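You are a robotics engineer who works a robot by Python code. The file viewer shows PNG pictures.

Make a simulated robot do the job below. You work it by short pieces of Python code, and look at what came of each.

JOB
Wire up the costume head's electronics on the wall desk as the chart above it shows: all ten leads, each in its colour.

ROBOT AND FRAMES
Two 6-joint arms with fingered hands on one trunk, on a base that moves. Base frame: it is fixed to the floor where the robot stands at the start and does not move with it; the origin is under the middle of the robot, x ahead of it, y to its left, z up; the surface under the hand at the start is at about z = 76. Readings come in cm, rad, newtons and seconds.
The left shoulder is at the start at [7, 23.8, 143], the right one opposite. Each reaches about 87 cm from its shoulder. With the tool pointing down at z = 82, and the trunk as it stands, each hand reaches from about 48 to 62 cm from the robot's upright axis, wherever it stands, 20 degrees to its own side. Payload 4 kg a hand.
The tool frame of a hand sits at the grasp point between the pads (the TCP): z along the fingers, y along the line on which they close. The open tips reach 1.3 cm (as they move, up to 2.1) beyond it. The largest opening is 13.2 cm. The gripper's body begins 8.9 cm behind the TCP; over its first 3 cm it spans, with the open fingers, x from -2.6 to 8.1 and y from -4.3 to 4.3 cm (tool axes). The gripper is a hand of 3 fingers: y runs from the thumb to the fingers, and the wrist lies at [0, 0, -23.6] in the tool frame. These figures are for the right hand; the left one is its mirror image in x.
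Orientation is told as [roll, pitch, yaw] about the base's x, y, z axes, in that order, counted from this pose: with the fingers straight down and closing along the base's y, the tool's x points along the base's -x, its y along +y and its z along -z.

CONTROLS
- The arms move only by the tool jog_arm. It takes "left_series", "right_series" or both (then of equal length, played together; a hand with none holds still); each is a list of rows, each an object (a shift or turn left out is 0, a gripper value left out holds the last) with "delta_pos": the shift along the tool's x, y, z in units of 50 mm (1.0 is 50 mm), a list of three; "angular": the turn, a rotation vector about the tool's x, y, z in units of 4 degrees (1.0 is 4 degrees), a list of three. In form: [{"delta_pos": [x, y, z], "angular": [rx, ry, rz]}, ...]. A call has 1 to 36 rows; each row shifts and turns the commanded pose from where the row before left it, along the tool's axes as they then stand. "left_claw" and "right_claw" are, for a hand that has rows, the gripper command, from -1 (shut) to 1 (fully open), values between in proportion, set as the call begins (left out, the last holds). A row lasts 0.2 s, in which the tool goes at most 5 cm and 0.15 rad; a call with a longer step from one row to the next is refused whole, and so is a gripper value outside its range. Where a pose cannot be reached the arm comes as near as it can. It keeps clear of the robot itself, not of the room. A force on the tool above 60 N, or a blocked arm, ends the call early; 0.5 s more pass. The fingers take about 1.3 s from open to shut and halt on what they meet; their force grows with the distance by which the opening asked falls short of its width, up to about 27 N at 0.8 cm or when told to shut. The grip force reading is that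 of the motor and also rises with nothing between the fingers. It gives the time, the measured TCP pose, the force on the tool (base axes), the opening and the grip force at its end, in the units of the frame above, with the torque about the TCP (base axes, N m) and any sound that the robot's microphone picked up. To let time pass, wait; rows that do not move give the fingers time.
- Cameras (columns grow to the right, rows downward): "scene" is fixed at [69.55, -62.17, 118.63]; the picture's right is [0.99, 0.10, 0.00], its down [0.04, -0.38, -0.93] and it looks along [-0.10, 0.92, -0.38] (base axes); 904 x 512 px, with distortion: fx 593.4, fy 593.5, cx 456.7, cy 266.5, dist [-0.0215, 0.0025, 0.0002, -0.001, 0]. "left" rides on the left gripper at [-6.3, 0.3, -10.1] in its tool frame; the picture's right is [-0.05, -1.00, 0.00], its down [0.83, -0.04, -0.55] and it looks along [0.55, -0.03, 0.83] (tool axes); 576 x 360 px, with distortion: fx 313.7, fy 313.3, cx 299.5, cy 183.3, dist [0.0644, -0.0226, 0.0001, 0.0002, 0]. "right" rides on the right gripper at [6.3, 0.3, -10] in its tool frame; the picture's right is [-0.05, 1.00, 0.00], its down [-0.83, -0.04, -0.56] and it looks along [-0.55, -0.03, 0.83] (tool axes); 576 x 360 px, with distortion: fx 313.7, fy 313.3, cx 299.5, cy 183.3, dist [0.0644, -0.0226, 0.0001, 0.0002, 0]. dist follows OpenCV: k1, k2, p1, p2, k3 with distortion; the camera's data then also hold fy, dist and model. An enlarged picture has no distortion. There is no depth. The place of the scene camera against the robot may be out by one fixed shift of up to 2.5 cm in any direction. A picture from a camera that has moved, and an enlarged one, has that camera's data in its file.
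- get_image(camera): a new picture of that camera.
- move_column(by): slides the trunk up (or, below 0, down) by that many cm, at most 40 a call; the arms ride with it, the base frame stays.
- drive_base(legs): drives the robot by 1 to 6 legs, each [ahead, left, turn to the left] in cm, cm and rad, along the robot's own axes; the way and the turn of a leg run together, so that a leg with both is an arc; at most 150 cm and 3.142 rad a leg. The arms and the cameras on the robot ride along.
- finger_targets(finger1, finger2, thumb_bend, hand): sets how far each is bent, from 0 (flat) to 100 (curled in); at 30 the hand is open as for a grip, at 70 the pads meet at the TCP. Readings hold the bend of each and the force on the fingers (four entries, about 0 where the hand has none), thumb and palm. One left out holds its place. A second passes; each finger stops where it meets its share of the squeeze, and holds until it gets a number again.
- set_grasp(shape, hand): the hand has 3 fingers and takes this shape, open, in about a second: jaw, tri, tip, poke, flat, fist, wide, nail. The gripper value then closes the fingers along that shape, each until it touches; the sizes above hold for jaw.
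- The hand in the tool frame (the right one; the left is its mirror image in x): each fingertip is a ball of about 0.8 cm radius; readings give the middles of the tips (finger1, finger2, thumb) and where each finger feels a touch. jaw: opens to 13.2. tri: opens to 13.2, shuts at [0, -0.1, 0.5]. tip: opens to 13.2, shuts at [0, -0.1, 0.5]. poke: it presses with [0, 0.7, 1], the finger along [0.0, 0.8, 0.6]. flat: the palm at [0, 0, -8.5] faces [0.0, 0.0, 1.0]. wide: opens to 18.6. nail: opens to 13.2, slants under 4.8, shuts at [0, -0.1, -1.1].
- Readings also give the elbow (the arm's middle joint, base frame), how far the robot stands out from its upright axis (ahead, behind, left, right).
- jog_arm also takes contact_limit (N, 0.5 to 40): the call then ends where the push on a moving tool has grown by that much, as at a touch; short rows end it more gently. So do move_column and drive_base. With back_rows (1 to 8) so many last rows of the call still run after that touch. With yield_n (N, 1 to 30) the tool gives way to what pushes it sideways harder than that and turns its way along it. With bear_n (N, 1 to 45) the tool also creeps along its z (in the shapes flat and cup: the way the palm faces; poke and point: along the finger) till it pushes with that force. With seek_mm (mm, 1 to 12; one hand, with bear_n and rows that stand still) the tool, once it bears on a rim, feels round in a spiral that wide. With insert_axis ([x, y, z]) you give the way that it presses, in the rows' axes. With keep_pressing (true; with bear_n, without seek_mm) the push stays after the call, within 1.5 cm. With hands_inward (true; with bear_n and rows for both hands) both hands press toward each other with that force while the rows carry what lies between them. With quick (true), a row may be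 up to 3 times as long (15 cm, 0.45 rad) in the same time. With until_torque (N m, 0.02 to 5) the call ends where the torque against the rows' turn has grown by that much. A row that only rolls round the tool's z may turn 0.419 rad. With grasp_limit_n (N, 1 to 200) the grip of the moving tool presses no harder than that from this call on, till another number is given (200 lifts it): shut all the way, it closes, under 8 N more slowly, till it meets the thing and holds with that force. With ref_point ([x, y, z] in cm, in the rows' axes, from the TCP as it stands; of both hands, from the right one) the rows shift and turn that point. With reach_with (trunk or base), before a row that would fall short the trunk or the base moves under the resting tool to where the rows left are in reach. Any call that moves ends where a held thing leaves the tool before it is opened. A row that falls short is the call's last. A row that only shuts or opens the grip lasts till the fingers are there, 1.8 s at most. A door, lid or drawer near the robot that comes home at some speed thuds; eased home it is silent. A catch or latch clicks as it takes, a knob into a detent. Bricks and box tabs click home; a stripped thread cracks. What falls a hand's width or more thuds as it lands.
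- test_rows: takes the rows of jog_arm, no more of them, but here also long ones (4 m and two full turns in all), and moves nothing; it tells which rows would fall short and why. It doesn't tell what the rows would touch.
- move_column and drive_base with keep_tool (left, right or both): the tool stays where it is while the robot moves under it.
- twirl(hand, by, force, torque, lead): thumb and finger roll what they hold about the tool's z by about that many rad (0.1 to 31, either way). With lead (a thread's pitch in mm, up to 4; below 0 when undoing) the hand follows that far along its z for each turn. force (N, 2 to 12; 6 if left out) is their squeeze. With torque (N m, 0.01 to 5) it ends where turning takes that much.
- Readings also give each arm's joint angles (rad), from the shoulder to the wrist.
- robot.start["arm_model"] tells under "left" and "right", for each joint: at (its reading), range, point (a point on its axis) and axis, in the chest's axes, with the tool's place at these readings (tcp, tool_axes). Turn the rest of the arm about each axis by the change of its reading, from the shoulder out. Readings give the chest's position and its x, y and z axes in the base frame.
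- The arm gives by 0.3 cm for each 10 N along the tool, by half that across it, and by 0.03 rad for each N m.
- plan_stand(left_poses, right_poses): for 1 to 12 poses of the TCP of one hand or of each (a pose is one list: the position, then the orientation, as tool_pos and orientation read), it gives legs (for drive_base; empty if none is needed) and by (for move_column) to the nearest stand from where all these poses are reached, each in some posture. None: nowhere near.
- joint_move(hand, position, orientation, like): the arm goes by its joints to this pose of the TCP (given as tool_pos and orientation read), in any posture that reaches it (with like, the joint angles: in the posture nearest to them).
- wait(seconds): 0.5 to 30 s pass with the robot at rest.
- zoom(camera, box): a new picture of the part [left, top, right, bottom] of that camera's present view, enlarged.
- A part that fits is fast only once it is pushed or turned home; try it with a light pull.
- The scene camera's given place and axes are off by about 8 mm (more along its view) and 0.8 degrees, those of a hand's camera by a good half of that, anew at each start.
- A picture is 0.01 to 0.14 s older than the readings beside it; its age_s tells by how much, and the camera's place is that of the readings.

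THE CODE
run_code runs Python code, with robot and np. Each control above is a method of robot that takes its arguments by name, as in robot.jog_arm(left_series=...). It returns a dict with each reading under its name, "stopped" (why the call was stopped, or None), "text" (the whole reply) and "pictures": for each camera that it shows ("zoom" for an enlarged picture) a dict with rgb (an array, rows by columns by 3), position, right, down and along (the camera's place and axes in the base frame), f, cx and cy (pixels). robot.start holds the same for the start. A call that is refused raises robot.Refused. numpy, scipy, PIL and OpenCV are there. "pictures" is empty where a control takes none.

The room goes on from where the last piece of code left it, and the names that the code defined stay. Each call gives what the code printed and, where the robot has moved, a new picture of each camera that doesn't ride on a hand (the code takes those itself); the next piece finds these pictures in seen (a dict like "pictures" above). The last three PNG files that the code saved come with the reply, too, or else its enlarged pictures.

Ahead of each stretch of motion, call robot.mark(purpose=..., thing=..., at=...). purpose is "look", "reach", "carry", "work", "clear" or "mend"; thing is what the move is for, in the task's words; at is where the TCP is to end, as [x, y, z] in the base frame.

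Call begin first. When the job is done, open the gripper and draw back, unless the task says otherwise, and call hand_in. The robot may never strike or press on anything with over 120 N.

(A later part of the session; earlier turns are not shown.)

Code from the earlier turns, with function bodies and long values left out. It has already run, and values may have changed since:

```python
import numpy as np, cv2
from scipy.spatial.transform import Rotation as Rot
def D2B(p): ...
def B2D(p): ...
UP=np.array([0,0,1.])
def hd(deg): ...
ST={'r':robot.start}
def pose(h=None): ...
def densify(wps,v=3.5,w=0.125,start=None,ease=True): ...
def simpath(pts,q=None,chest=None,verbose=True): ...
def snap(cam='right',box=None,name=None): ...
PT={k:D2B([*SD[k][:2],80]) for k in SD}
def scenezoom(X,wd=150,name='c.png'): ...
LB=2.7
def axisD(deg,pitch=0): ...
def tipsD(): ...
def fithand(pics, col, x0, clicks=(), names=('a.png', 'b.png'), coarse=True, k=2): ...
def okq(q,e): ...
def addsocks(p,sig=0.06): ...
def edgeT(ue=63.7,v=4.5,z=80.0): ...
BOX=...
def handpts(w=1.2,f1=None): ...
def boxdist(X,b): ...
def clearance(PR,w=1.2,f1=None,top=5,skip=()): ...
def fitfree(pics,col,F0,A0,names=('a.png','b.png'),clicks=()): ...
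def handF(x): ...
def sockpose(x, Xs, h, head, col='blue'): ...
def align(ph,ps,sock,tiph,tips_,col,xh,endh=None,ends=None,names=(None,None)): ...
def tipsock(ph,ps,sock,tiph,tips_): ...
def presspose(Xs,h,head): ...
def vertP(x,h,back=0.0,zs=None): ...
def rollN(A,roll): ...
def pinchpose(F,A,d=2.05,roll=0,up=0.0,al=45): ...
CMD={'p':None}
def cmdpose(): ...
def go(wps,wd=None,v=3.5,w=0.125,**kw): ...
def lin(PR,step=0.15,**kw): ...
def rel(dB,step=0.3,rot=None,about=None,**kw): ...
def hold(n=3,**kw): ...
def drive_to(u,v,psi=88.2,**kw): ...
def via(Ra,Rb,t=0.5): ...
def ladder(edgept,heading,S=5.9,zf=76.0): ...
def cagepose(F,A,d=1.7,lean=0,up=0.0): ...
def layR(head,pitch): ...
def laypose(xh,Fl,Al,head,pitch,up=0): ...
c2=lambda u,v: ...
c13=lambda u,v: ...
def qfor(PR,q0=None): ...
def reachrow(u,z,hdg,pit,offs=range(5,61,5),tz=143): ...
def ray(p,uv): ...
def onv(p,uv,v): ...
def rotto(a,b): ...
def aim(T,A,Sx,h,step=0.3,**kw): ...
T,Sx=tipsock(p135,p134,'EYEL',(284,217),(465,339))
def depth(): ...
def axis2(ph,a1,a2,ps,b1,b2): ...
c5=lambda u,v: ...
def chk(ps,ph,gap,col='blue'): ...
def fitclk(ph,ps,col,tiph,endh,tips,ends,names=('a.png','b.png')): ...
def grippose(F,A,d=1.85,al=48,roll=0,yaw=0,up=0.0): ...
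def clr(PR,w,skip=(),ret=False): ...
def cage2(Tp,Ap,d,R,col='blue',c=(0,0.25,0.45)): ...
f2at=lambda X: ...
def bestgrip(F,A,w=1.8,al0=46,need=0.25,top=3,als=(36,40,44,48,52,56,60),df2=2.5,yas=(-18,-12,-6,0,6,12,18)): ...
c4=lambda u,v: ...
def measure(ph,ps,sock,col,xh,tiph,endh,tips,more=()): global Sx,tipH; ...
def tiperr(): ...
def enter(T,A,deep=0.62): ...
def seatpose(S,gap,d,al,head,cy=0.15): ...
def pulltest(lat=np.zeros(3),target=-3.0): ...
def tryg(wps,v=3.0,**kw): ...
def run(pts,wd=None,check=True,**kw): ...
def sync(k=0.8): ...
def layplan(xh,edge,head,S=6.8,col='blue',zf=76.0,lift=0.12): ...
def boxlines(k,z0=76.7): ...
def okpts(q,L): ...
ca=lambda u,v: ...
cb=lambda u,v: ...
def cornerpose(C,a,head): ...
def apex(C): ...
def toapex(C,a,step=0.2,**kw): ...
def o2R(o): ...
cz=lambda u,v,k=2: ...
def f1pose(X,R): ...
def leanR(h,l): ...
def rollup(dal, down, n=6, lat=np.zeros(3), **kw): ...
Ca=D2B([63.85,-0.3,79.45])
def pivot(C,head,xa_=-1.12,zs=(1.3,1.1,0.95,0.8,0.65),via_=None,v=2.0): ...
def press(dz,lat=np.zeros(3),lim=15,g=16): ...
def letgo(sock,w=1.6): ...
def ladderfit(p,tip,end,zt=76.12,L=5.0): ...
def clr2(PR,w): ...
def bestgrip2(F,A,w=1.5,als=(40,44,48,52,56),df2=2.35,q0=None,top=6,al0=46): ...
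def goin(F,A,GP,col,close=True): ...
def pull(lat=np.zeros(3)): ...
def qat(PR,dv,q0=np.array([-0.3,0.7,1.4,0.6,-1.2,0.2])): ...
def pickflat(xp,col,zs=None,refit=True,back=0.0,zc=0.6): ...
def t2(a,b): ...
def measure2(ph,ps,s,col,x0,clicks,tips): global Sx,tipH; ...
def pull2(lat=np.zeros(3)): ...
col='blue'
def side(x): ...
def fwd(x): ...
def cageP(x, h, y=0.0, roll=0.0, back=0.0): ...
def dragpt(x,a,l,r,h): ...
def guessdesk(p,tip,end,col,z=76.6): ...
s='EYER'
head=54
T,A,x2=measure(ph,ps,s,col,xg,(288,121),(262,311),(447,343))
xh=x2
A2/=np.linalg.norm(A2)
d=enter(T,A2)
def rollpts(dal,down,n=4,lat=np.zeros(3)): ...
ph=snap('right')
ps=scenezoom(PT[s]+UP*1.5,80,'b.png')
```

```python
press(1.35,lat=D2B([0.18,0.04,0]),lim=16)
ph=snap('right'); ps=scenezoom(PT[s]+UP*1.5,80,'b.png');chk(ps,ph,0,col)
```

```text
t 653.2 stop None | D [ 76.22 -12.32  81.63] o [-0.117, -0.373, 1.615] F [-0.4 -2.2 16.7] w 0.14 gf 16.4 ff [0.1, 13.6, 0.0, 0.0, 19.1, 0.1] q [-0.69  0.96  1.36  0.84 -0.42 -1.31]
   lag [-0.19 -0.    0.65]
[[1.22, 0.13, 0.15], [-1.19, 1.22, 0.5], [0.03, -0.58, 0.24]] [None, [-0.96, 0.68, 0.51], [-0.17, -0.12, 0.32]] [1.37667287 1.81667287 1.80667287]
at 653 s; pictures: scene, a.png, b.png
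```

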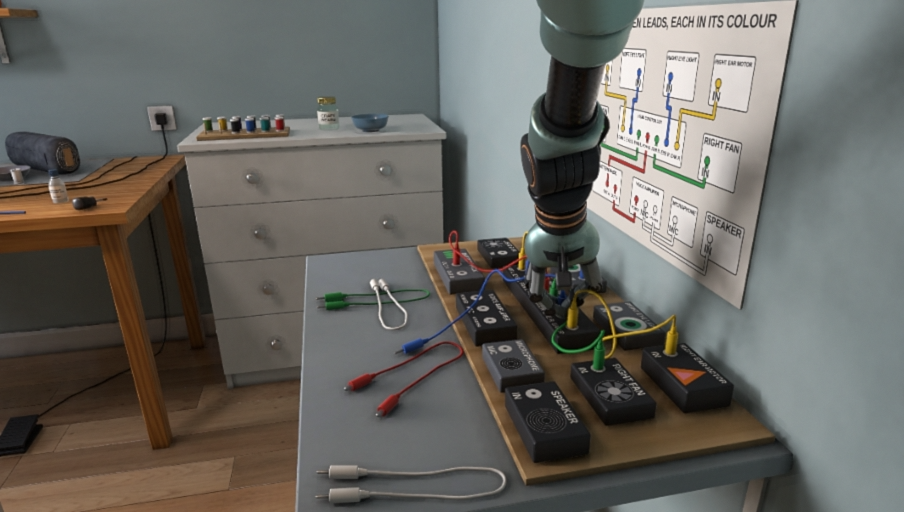

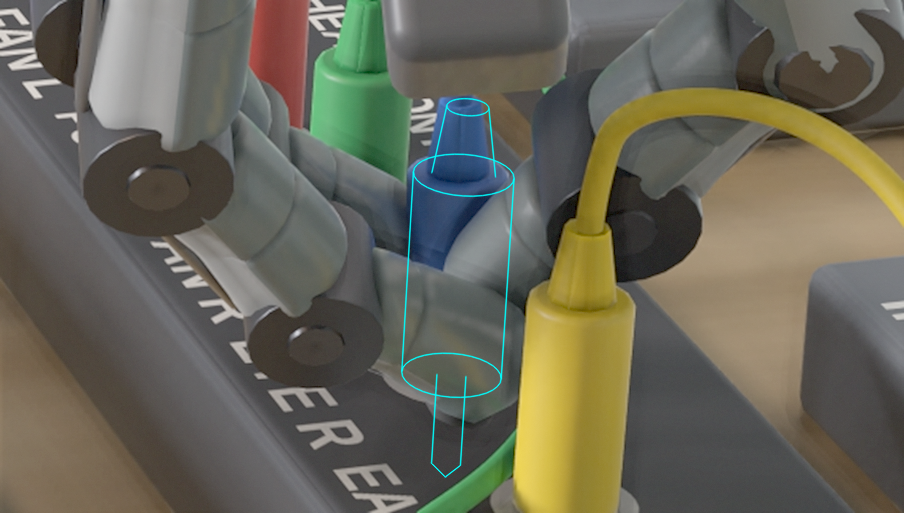

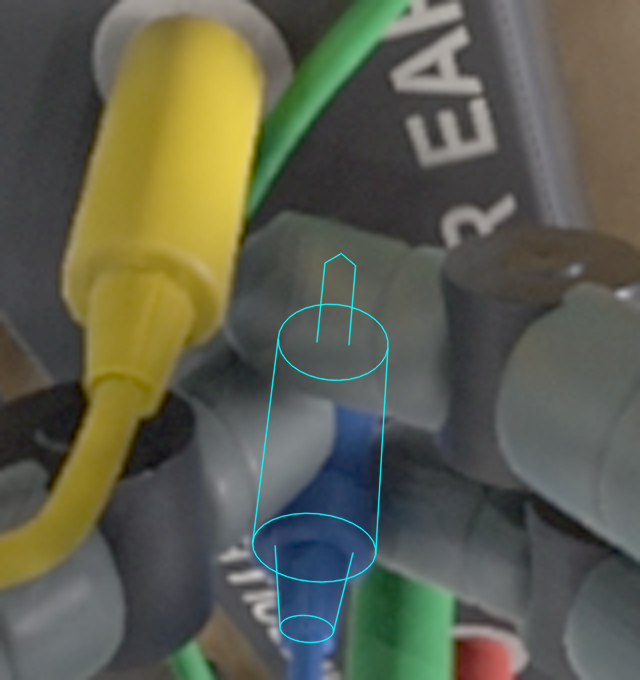

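```python
fz=pull2(D2B([-0.12,0,0]));print('pull',fz)
ph=snap('right'); ps=scenezoom(PT[s]+UP*1.5,80,'b.png');chk(ps,ph,0,col)
ps2=scenezoom(D2B([59,-8,79]),200,'c.png')
```

```text
t 654.3 stop None | D [ 76.35 -12.31  81.79] o [-0.116, -0.365, 1.612] F [-0.8 -1.  -2.8] w 0.06 gf 7.4 ff [0.0, 4.6, 0.0, 0.0, 6.3, 0.0] q [-0.72  0.98  1.39  0.82 -0.42 -1.26]
   lag [ 0.05  0.01 -0.2 ]
pull -2.8
at 654 s; pictures: scene, a.png, b.png, c.png
```

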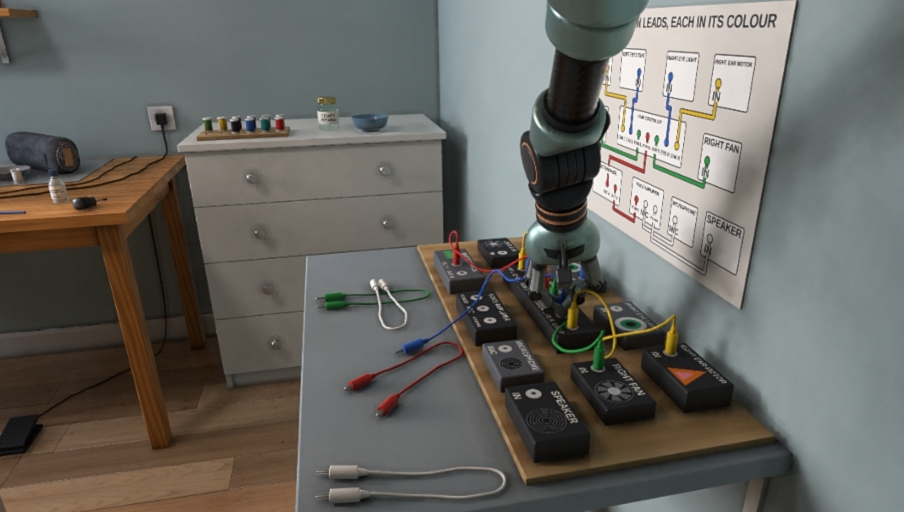

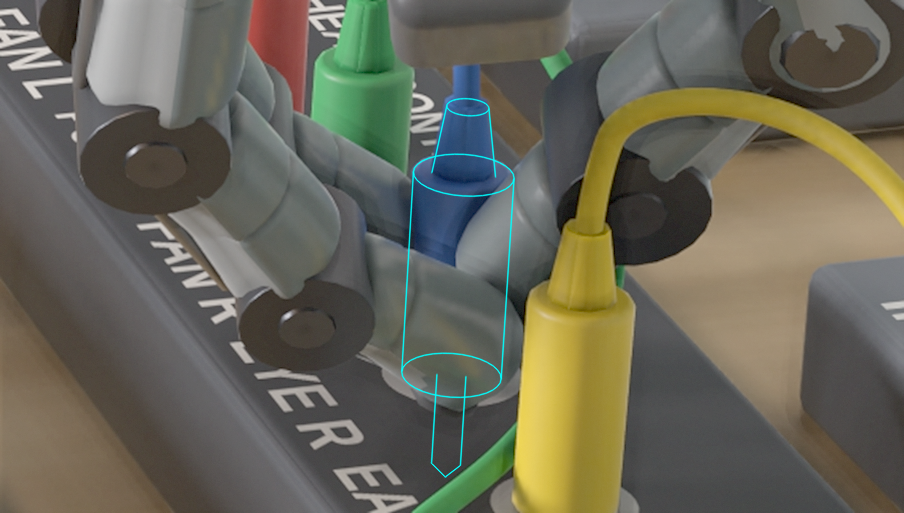

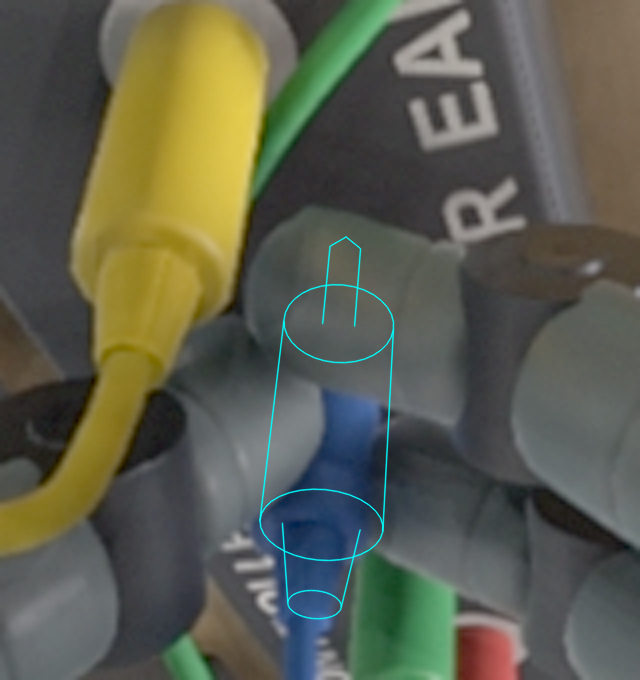

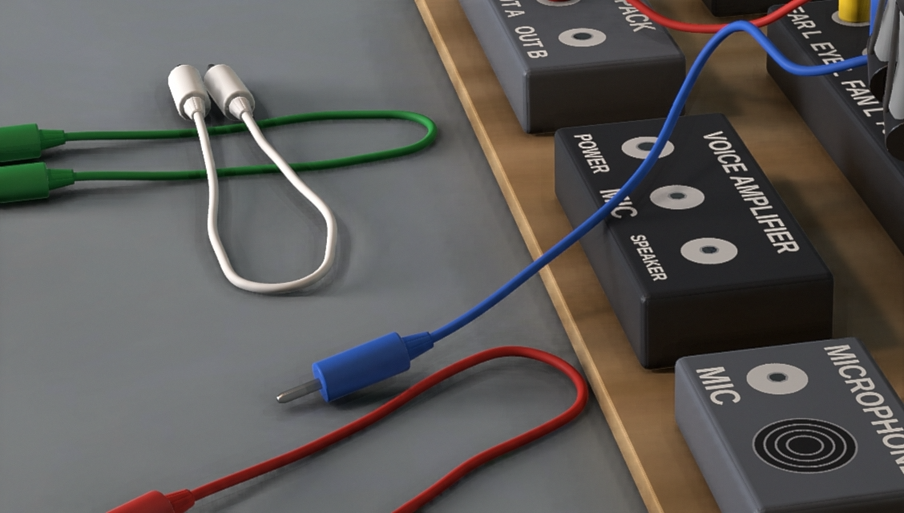

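```python
letgo(s,w=1.45)
xp=guessdesk(ps2,(277,398),(430,341),col,z=76.62);print(xp)
Pn,Rn=cmdpose()
run([(Pn-Rn[:,2]*t+UP*0.15*t+D2B([-0.12,0.1,0])*t,Rn) for t in (0.5,1.4,2.6,3.8)],wd=1.45)
PRh=vertP(xp,4.8)
robot.mark(purpose='reach',thing='blue lead: second plug',at=vertP(xp,0.9)[0].round(1).tolist())
Pn,Rn=cmdpose()
wps=[(D2B([71,-14.5,86.8]),via(Rn,PRh[1],0.2)),(D2B([62,-14,85.5]),via(Rn,PRh[1],0.7)),(PRh[0]+D2B([-0.3,-1.2,1.5]),PRh[1]),PRh]
tryg(wps,v=3.2,wd=1.7)
ph=snap('right');ps=scenezoom(D2B([xp[0],xp[1],76.8]),110,'b.png')
F,A=fitfree([ph,ps],col,D2B([*(xp[:2]+fwd(xp)*1.35),76.6]),axisD(xp[2],0))
ps3=scenezoom(D2B([76,-10,82]),200,'c.png')
```

```text
t 655.4 stop None | D [ 76.15 -12.15  81.8 ] o [-0.115, -0.367, 1.614] F [-0.2  0.7  0.9] w 1.56 gf 0.0 ff [0.0, 0.0, 0.0, 0.0, 0.1, 0.1] q [-0.71  0.98  1.39  0.82 -0.42 -1.27]
   lag [-0.15  0.17 -0.04]
len 5.48
[ 55.86071627  -9.5143103  204.52007465]
t 656.7 stop None | D [ 75.   -13.09  85.84] o [-0.115, -0.367, 1.611] F [-0.1  0.8 -0.5] w 1.39 gf 0.0 ff [0.1, 0.0, 0.0, 0.0, 0.0, 0.0] q [-0.99  1.24  1.59  0.52 -0.34 -0.65]
   lag [ 0.02 -0.06 -0.07]
sim n 10 err 0.01 marg [0.04 1.01 0.66 2.19 0.78 2.55] maxdq 0.25 min|q5| 0.37 qend [-0.44  0.61  1.69  0.58 -1.23 -0.39]
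min clr (np.float64(4.7276055898978315), ('thnail', 'desk'))
t 659.8 stop None | D [56.03 -9.55 81.19] o [-0.004, -0.004, 0.74] F [ 0.3  0.  -0.3] w 1.54 gf 0.1 ff [0.0, 0.0, 0.0, 0.0, 0.1, 0.0] q [-0.46  0.62  1.7   0.58 -1.22 -0.38]
   lag [ 0.18 -0.06 -0.08]
in hand [ 0.41 -0.32  4.27 79.29 13.65] score [np.float64(0.53), np.float64(0.74)] click 0.0
   tip s 0.58 dist 4.25 [ 0.29  1.76 -3.86]
   tip s -1.81 dist 4.15 [ 0.06  2.36 -3.42]
   tip s -1.44 dist 3.87 [ 0.96 -1.16 -3.56]
front [ 54.48 -10.23  76.64] heading -169.5 down 10.7
at 660 s; pictures: scene, a.png, b.png, c.png
```

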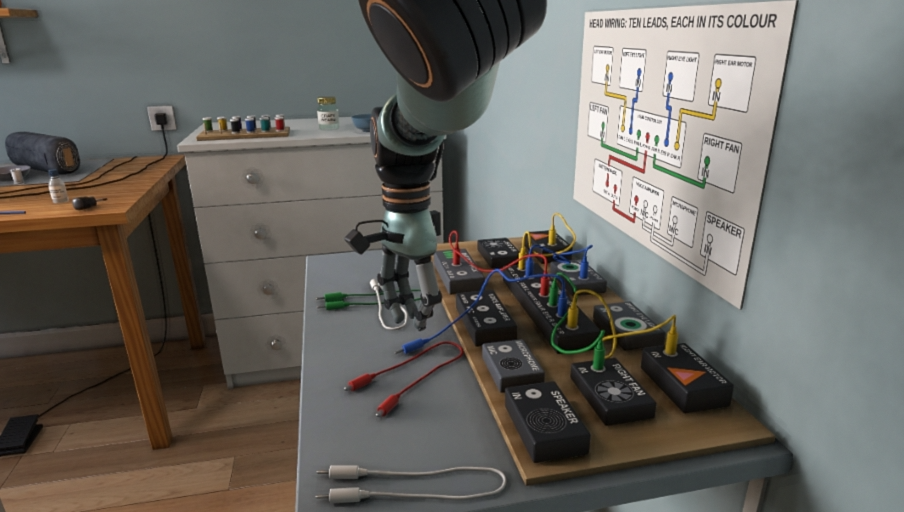

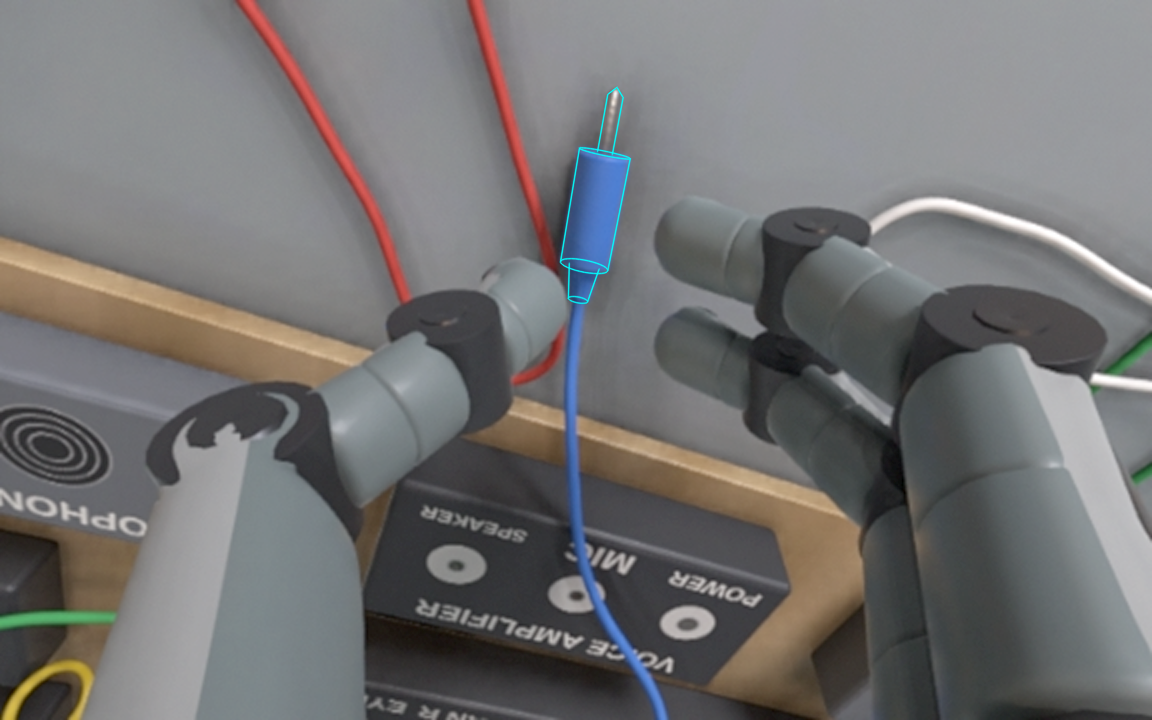

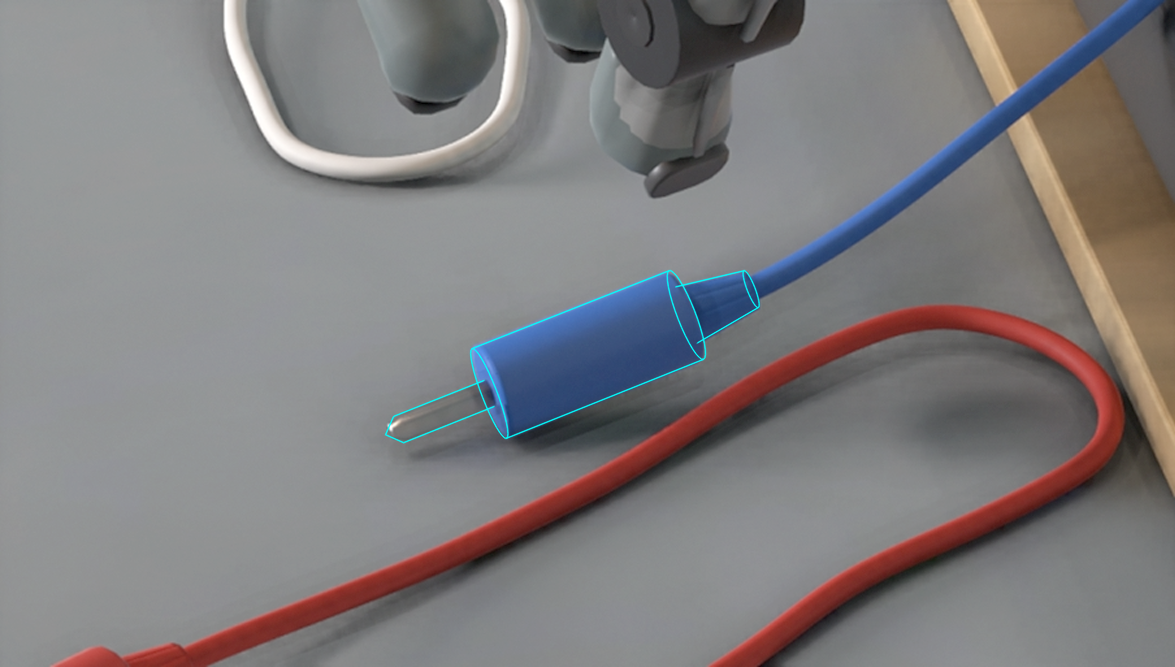

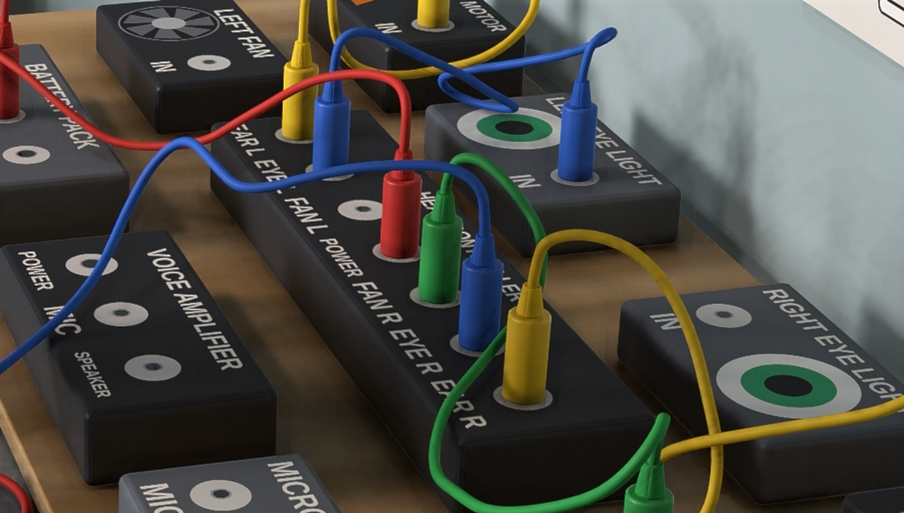

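```python
cen=B2D(F-A*LB/2);a_=B2D(A);xp=np.array([cen[0],cen[1],np.degrees(np.arctan2(a_[1],a_[0]))%360]);print(cen,xp)
xq=xp+[0,0,3]
go([cageP(xq,2.4,0.45)],v=1.1)
run([cageP(xq,h,y) for h,y in ((1.9,0.5),(1.5,0.6),(1.2,0.8),(0.98,0.95),(0.82,1.0),(0.75,1.0))],contact_limit=4)
P,R=pose();print(tipsD(),ST['r'].get('right_touch'))
ph=snap('right');ps=scenezoom(D2B([xp[0],xp[1],76.8]),110,'b.png')
F,A=fitfree([ph,ps],col,F+D2B([*side(xp),0])*0.6,A)
```

```text
[55.77957923 -9.99151982 76.88966093] [ 55.77957923  -9.99151982 190.54539996]
t 661.0 stop None | D [55.83 -9.52 78.95] o [-0.001, 0.003, 0.549] F [-0.1  0.6 -0.9] w 1.54 gf 0.1 ff [0.0, 0.0, 0.0, 0.0, 0.0, 0.1] q [-0.42  0.56  1.61  0.55 -1.18 -0.25]
   lag [0.16 0.01 0.08]
t 662.7 stop stopped in row 6 (right hand): the force on the tool changed by as much as was asked; the commanded pose now lies on the row's line, as far along as the tool got | D [55.45 -8.93 77.55] o [-0.001, 0.001, 0.549] F [ 0.2 -0.7 -0.5] w 1.59 gf 0.1 ff [0.0, 0.0, 0.0, 0.1, 0.1, 0.0] q [-0.38  0.51  1.54  0.52 -1.17 -0.28]
[[ 53.86  -7.69  77.03]
 [ 56.3   -7.07  77.02]
 [ 55.93 -10.71  77.21]] None
in hand [-0.02 -0.21  0.54 78.17 -1.26] score [np.float64(0.58), np.float64(0.31)] click 0.0
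   tip s 1.21 dist 1.84 [ 0.1   1.82 -0.27]
   tip s -1.25 dist 1.81 [-0.01  1.79  0.24]
   tip s -0.03 dist 1.64 [ 0.   -1.63 -0.2 ]
front [54.28 -9.48 76.62] heading -165.2 down 11.8
at 663 s; pictures: scene, a.png, b.png
```

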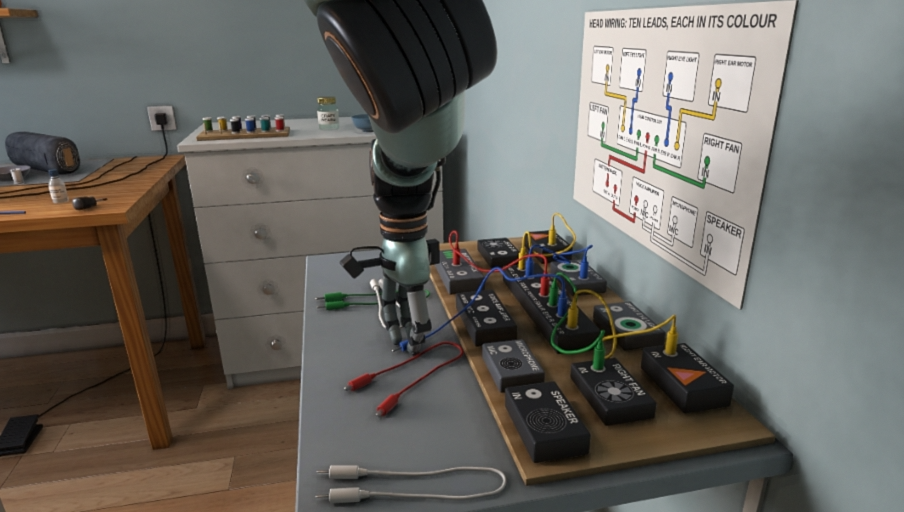

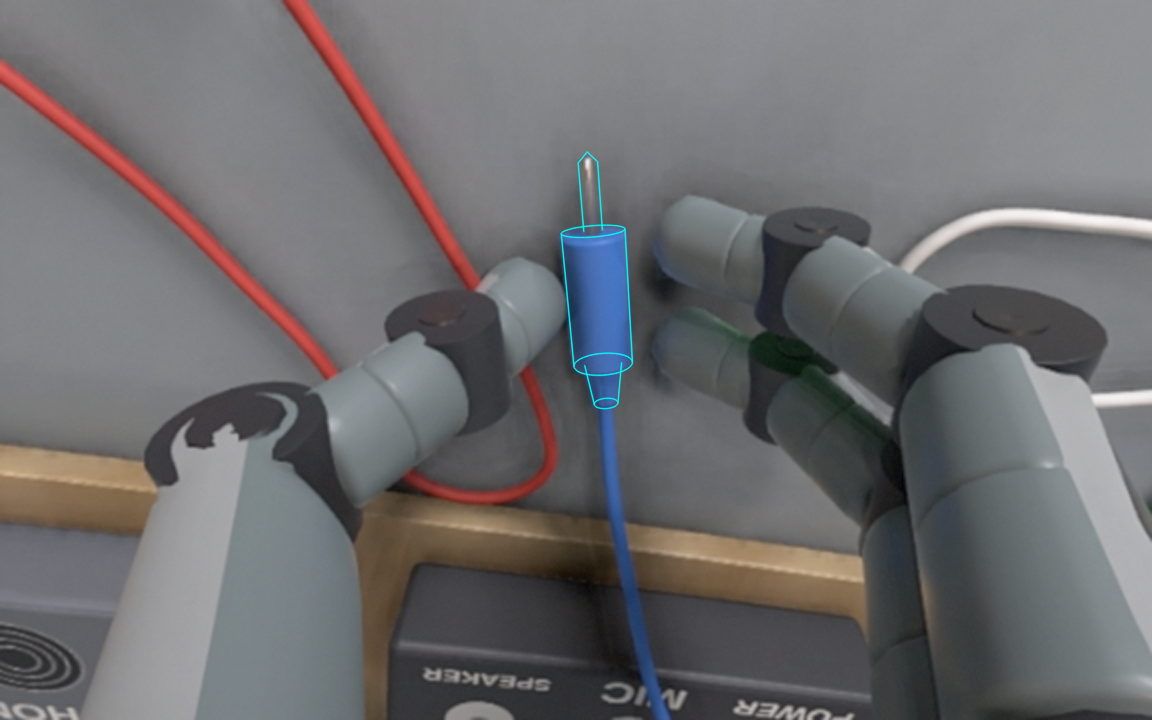

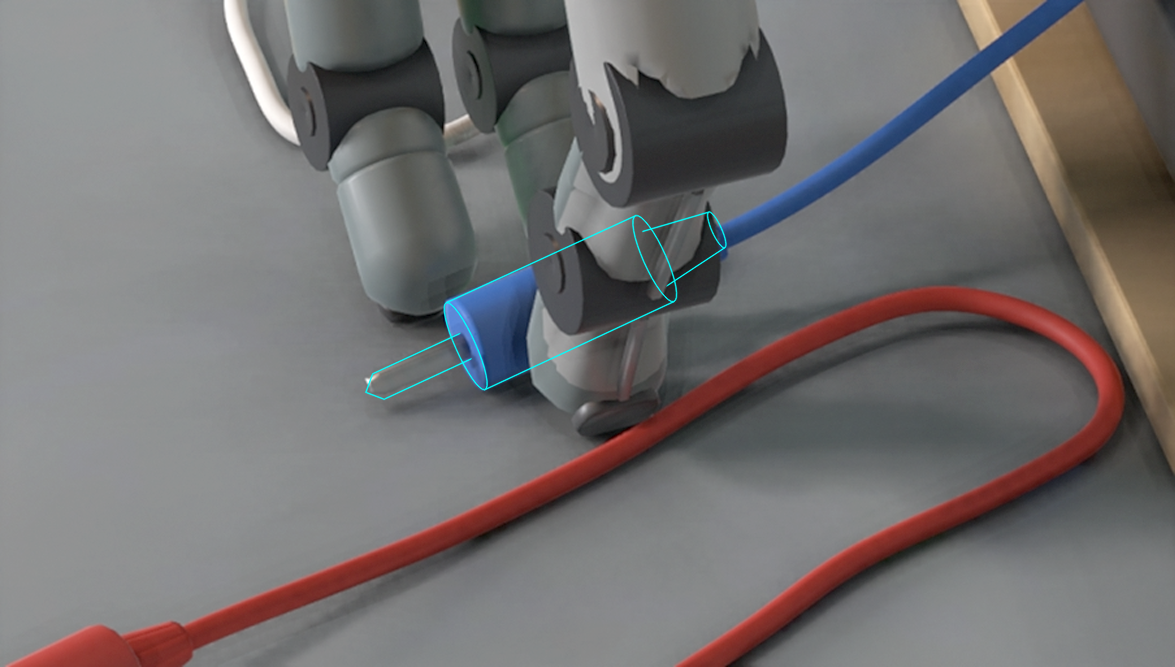

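```python
hold(1,right_claw=-1,grasp_limit_n=5);print(ST['r']['right_fingertips'],ST['r'].get('right_touch'))
if min(ST['r']['right_finger forces'][:2])<0.5: raise RuntimeError('no grip')
Pn,Rn=pose();CMD['p']=None;head=174
PRh=cornerpose(Ca,(-1.05,-0.2,1.7),head)
robot.mark(purpose='carry',thing='blue lead: second plug, to the amplifier corner',at=PRh[0].round(1).tolist())
pts=[(Pn+UP*0.25,Rn),(Pn+UP*0.8,Rn)]+densify([(D2B([56.3,-7.5,80.5]),via(Rn,PRh[1],0.2)),(D2B([59.8,-2.3,82.0]),via(Rn,PRh[1],0.9))],1.8,0.11,start=(Pn+UP*0.8,Rn))
simpath(pts);run(pts,wd=0,grasp_limit_n=5)
ph=snap('right',name='a.png');ps=scenezoom(D2B([68,-5,82]),240,'b.png');print(ST['r']['right_fingertips'])
```

```text
t 663.6 stop None | D [55.42 -8.9  77.41] o [-0.001, 0.001, 0.549] F [0.6 0.2 0.3] w 0.79 gf 4.8 ff [1.9, 2.6, 0.0, 0.0, 5.5, 0.1] q [-0.37  0.51  1.54  0.52 -1.17 -0.28]
[[1.14, 1.3, 0.5], [-1.11, 1.32, 0.55], [-0.04, -1.22, 0.41]] [[1.12, 0.71, 0.64], [-1.28, 0.72, 0.51], [-0.01, -0.59, 0.7]]
sim n 9 err 0.00 marg [0.77 0.91 0.9  2.25 0.71 2.72] maxdq 0.05 min|q5| 1.18 qend [-0.19  0.6   1.47  0.61 -1.3  -0.02]
t 665.8 stop None | D [59.82 -2.43 82.25] o [-0.003, 0.0, 0.242] F [ 0.1  1.4 -0.3] w 0.77 gf 4.5 ff [1.9, 2.5, 0.0, 0.0, 4.5, 0.0] q [-0.21  0.62  1.49  0.63 -1.3  -0.01]
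   lag [ 0.02 -0.13  0.25]
[[1.14, 1.3, 0.5], [-1.2, 1.28, 0.65], [-0.04, -1.22, 0.41]]
at 666 s; pictures: scene, a.png, b.png
```

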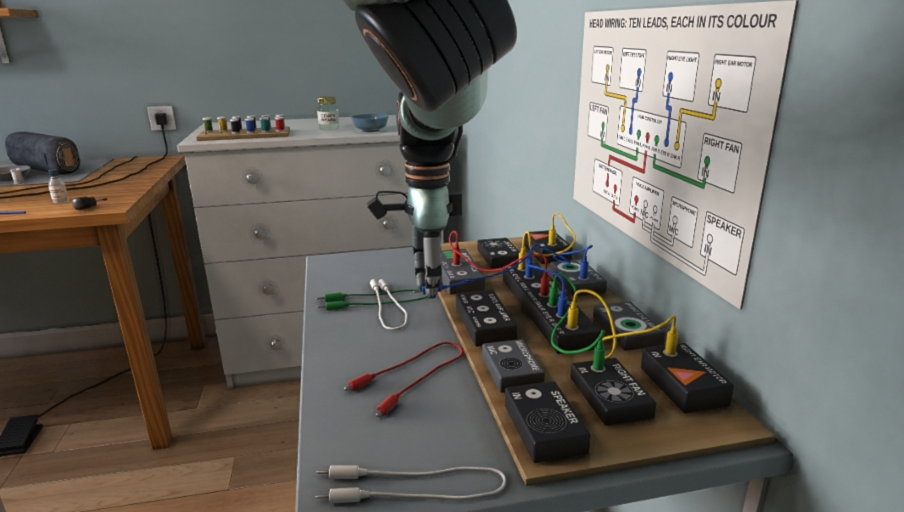

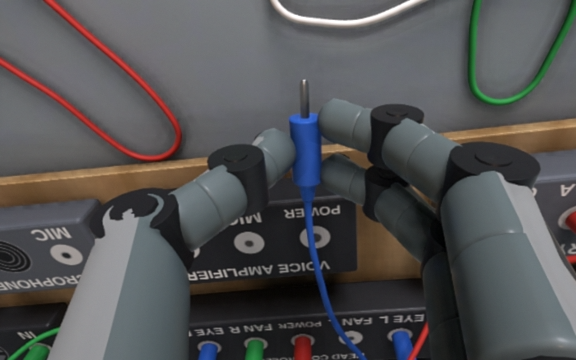

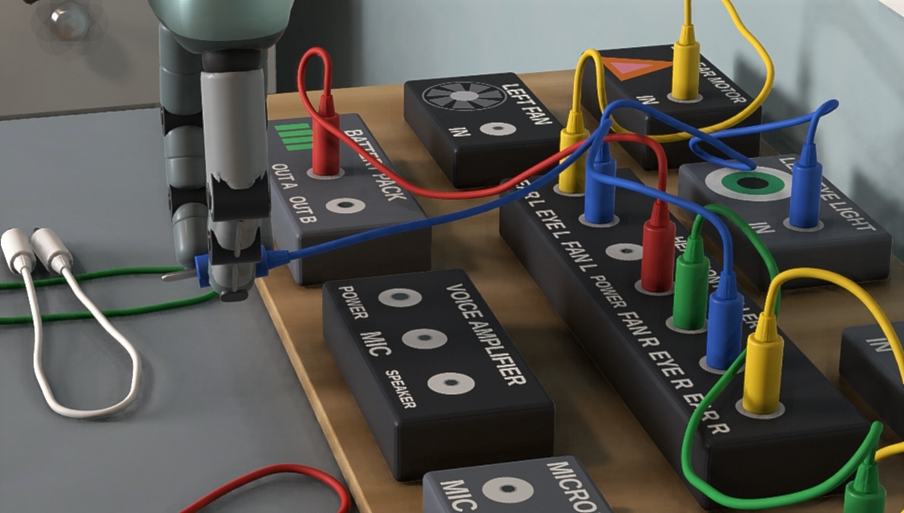

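```python
pivot(Ca,head,xa_=-1.05,zs=(1.2,1.0,0.82,0.66,0.52,0.42),via_=[(PRh[0]+UP*0.6+hd(190)*0.6,PRh[1])],v=1.6)
ph=snap('right',box=[220,30,412,230],name='a.png');ps=scenezoom(pose()[0],130,'b.png');ps2=scenezoom(D2B([73,-3,84]),200,'c.png')
```

```text
sim n 4 err 0.00 marg [0.99 1.   1.07 2.24 0.7  2.91] maxdq 0.06 min|q5| 1.27 qend [-0.07  0.6   1.29  0.63 -1.27 -0.09]
min clr (np.float64(1.578561409253781), ('th_0', 'amp'))
t 667.1 stop None | D [62.9   0.12 81.33] o [0.006, -0.002, 0.214] F [-0.4  0.2  0.5] w 0.77 gf 5.4 ff [2.0, 2.5, 0.1, 0.1, 4.5, 0.1] q [-0.08  0.61  1.31  0.63 -1.27 -0.09]
   lag [0.08 0.11 0.18]
apex [-0.98 -0.33  1.88] [[1.14, 1.3, 0.5], [-1.2, 1.28, 0.65], [-0.04, -1.22, 0.41]]
t 668.7 stop None | D [62.77  0.06 79.8 ] o [0.005, -0.002, 0.218] F [-2.   1.   0.4] w 0.58 gf 5.4 ff [0.1, 2.6, 0.0, 0.1, 2.6, 0.1] q [-0.06  0.58  1.25  0.61 -1.24 -0.12]
   lag [-0.04  0.08 -0.02]
apex [-1.11 -0.25  0.35] [[1.17, 0.82, 0.35], [-1.24, 1.02, 0.56], [0.03, -1.06, 0.34]] [None, [-0.96, 0.6, 0.34], [-0.22, -0.38, 0.37]]
at 669 s; pictures: scene, a.png, b.png, c.png
```

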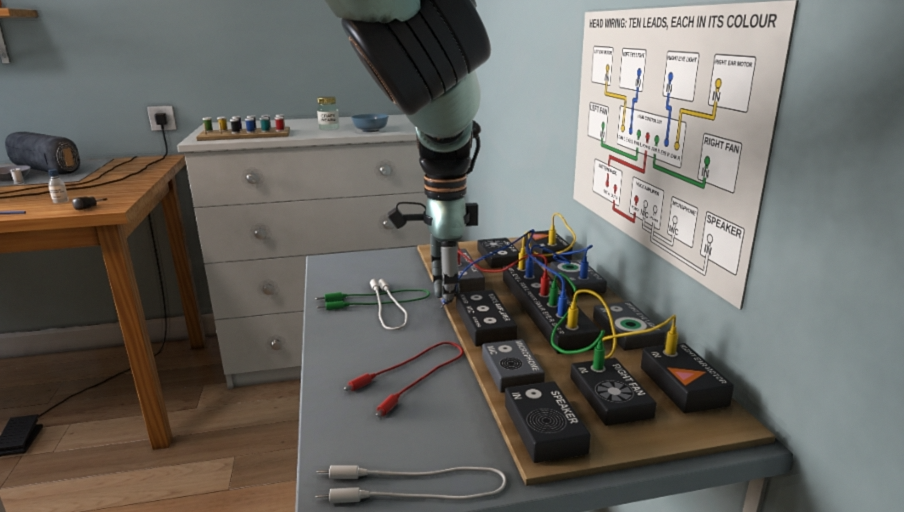

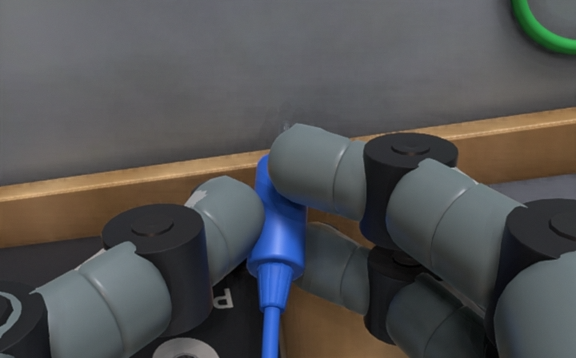

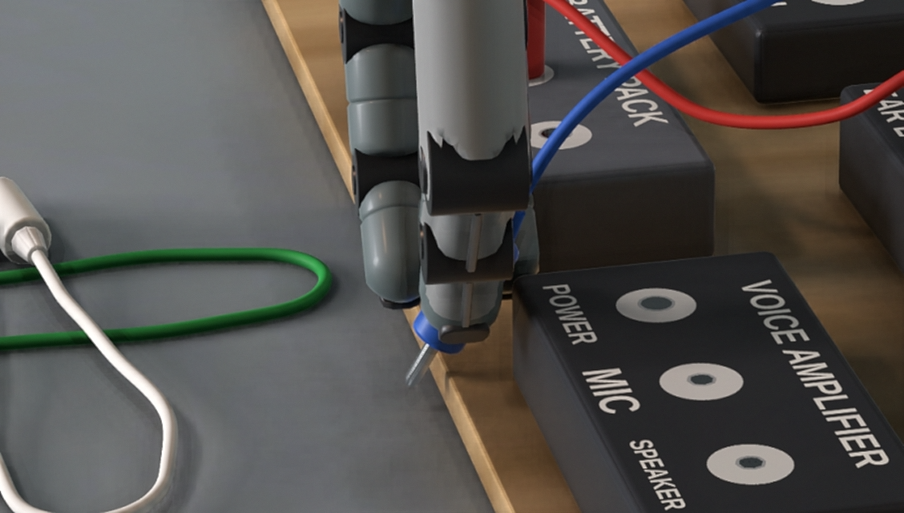

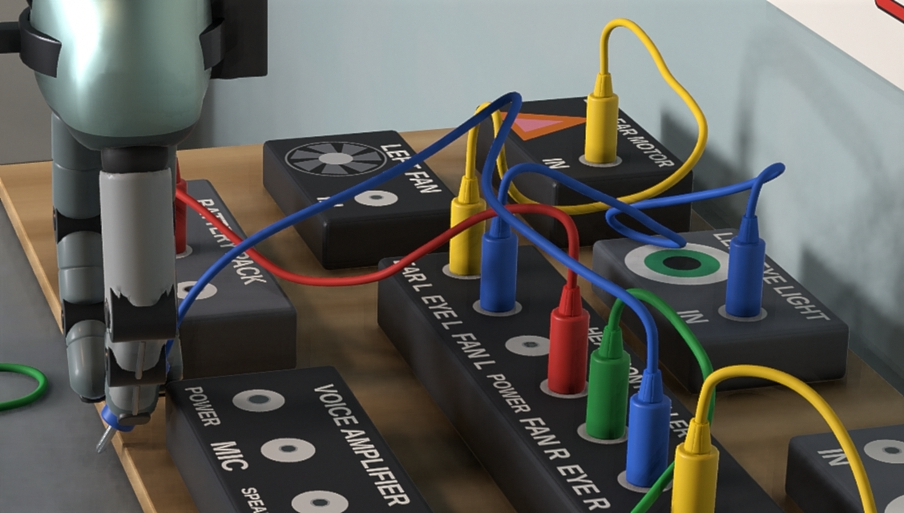

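```python
xh=fithand([ph,ps],col,np.array([-0.1,0.15,1.0,30,5.]),clicks=[(0,'tip',(287,119)),(1,'tip',(409,386)),(0,'end',(272,307))])
s='reye'
for hh in (-30,-15,0,15,30,45):
    PR=sockpose(xh,PT[s],2.4,hh,col);q,e,m=qfor(PR);PR0=sockpose(xh,PT[s],0.0,hh,col)
    dk=BOX.pop('reye');c=min(clr(PR0,1.6,ret=True),clr(PR,1.2,ret=True),key=lambda a:a[0]);BOX['reye']=dk
    print(hh,q.round(2),round(e,2),round(m,2),round(c[0],2),c[1],B2D(PR0[0]+PR0[1]@[6.7,0,-11]).round(1))
head=0
PRs=sockpose(xh,PT[s],2.5,head,col);Pn,Rn=cmdpose()
wps=[(Pn+UP*1.6+Rn[:,0]*0.4,Rn),(D2B([63,0.3,86]),via(Rn,PRs[1],0.5)),(D2B([68.5,0,91.8]),PRs[1]),(D2B([77,-0.5,93.3]),PRs[1]),(D2B([83.3,-4.5,91.5]),PRs[1]),(PRs[0]+D2B([0,1.2,3.2]),PRs[1]),PRs]
simpath(densify(wps,2.6,0.115,start=cmdpose()))
```

```text
in hand [-0.22  0.21  0.79 28.56  6.25] score [np.float64(0.34), np.float64(0.12)] click 0.029
   tip s 0.34 dist 1.55 [ 1.23  0.57 -0.74]
   tip s -0.60 dist 1.18 [-0.73  0.88  0.29]
   tip s -0.41 dist 1.31 [ 0.45 -1.22 -0.09]
-30 [-0.03  0.76  0.95  0.33 -1.19  0.04] 0.0 0.82 2.01 ('f1nail', 'board') [74.3 -6.  87.4]
-15 [-0.19  0.81  1.1   0.36 -1.07 -0.09] 0.0 0.94 2.01 ('f1nail', 'board') [73.5 -9.  87.4]
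0 [-0.33  0.86  1.19  0.39 -0.91 -0.24] 0.0 0.82 1.95 ('f1_0', 'ctl') [ 73.6 -12.1  87.4]
15 [-0.45  0.91  1.23  0.44 -0.73 -0.41] 0.0 0.71 1.46 ('f1_0', 'ctl') [ 74.4 -15.   87.4]
30 [-0.54  0.95  1.22  0.55 -0.53 -0.66] 0.01 0.62 1.19 ('f1_0', 'ctl') [ 76.  -17.6  87.4]
45 [-0.58  0.98  1.17  0.85 -0.35 -1.14] 0.0 0.57 1.11 ('f1_0', 'ctl') [ 78.2 -19.8  87.4]
sim n 18 err 0.00 marg [0.77 0.96 0.82 2.24 0.47 2.77] maxdq 0.12 min|q5| 0.91 qend [-0.33  0.86  1.19  0.39 -0.91 -0.23]
at 669 s; pictures: a.png, b.png
```

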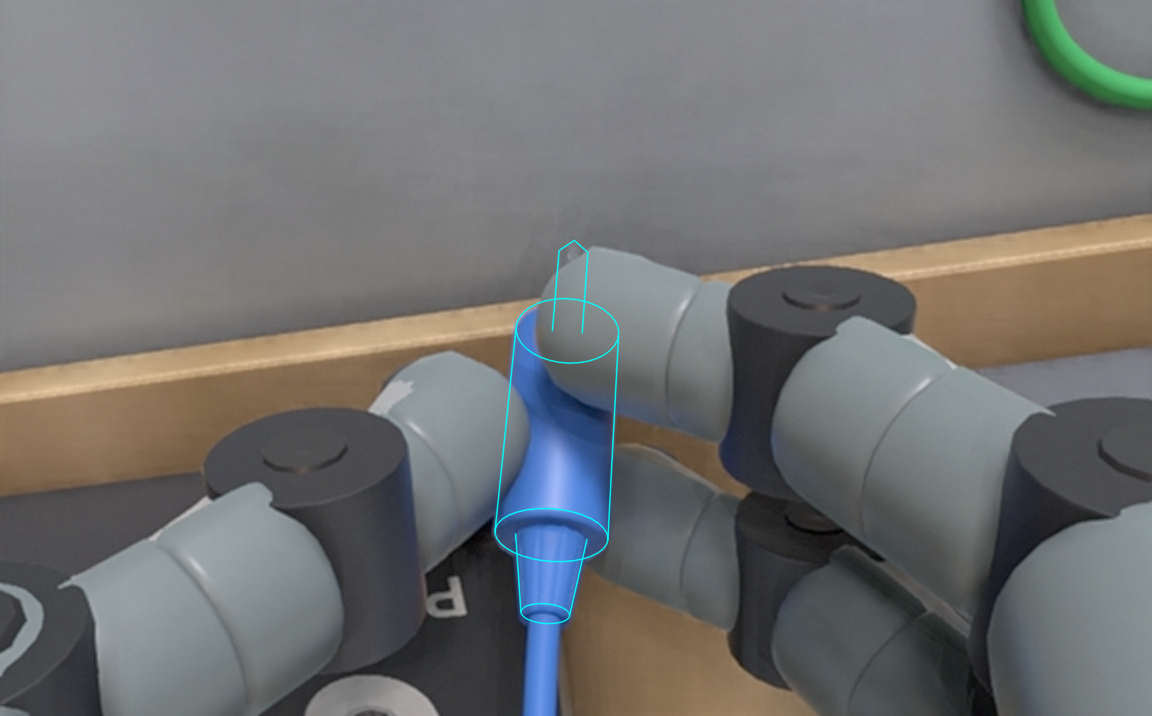

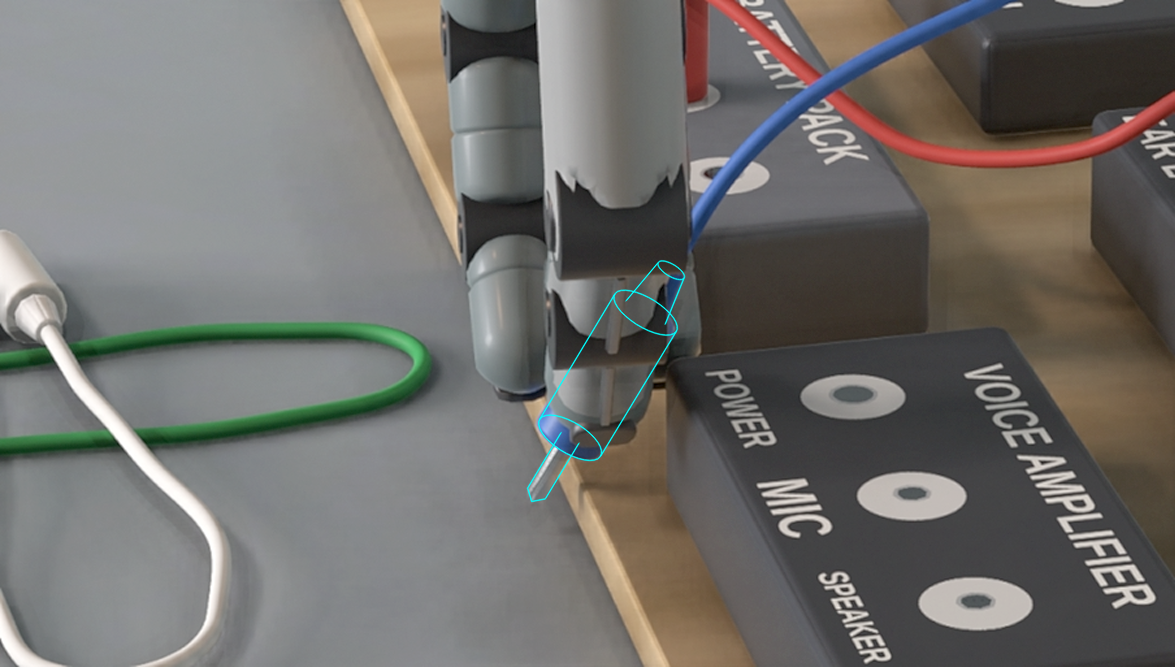

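```python
head=5
PRs=sockpose(xh,PT[s],2.5,head,col)
robot.mark(purpose='carry',thing='blue lead: second plug, to the right eye light',at=sockpose(xh,PT[s],0,head,col)[0].round(1).tolist())
wps=[(Pn+UP*1.6+Rn[:,0]*0.4,Rn),(D2B([63,0.3,86]),via(Rn,PRs[1],0.5)),(D2B([68.5,0,91.8]),PRs[1]),(D2B([76,-0.5,93.3]),PRs[1]),(D2B([81.5,-3,92.8]),PRs[1])]
tryg(wps,v=2.6,w=0.115,wd=0,grasp_limit_n=5)
print(ST['r']['right_fingertips'])
ph=snap('right',name='a.png'); ps=scenezoom(D2B([80,-5,87]),230,'b.png')
```

```text
sim n 14 err 0.00 marg [0.82 0.97 0.8  2.24 0.52 2.8 ] maxdq 0.11 min|q5| 1.16 qend [-0.33  1.02  1.5   0.49 -1.16 -0.2 ]
min clr (np.float64(3.4297475686049776), ('thnail', 'amp'))
t 672.7 stop None | D [81.4  -2.83 92.69] o [-0.122, -0.5, 0.657] F [-0.1  0.4  0.1] w 0.44 gf 4.7 ff [0.2, 3.0, 0.1, 0.1, 2.9, 0.1] q [-0.34  1.02  1.5   0.49 -1.16 -0.19]
   lag [-0.1   0.17 -0.11]
[[1.17, 0.82, 0.35], [-1.19, 1.02, 0.49], [-0.05, -0.92, 0.29]]
at 673 s; pictures: scene, a.png, b.png
```

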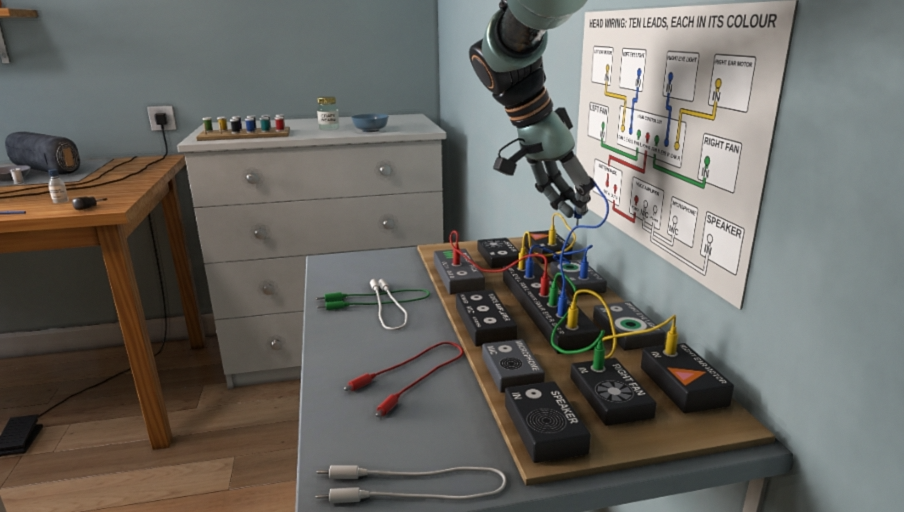

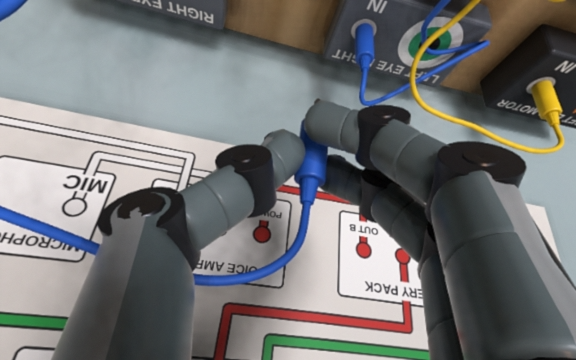

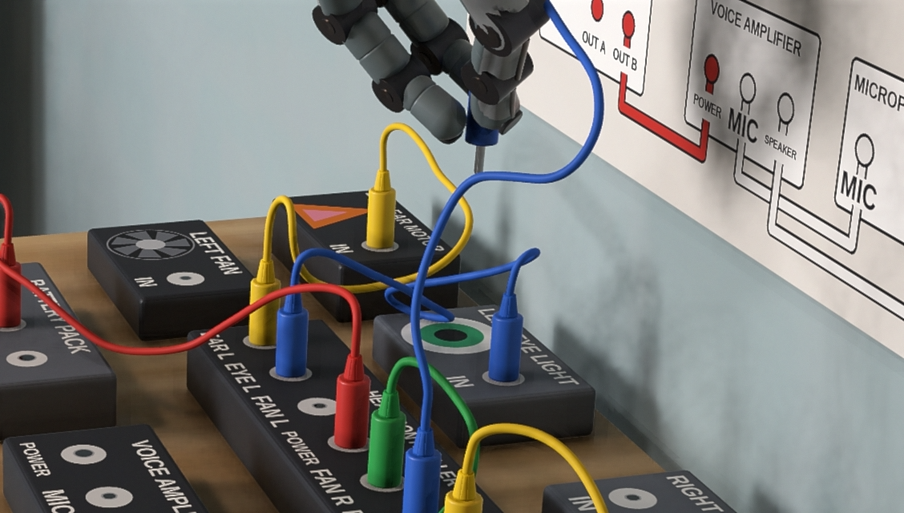

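```python
tryg([(D2B([84.2,-6.8,90]),PRs[1]),(PRs[0]+D2B([0,0.7,2.6]),PRs[1]),PRs],v=2.2,wd=0,grasp_limit_n=5)
print(ST['r']['right_fingertips'])
ph=snap('right',box=[220,30,412,230],name='a.png'); ps=scenezoom(PT[s]+UP*2.5,120,'b.png')
```

```text
sim n 8 err 0.00 marg [0.71 1.28 1.03 2.34 0.87 2.72] maxdq 0.06 min|q5| 0.86 qend [-0.37  0.88  1.22  0.41 -0.86 -0.28]
min clr (np.float64(3.1905197586185494), ('f1nail', 'reye'))
t 675.3 stop None | D [ 84.68 -10.71  83.56] o [-0.123, -0.498, 0.657] F [-0.2  0.4 -0.1] w 0.44 gf 4.6 ff [0.1, 3.1, 0.0, 0.0, 2.9, 0.0] q [-0.39  0.89  1.23  0.41 -0.85 -0.27]
   lag [-0.   -0.1   0.03]
[[1.17, 0.82, 0.35], [-1.19, 1.02, 0.49], [-0.05, -0.92, 0.29]]
at 675 s; pictures: scene, a.png, b.png
```

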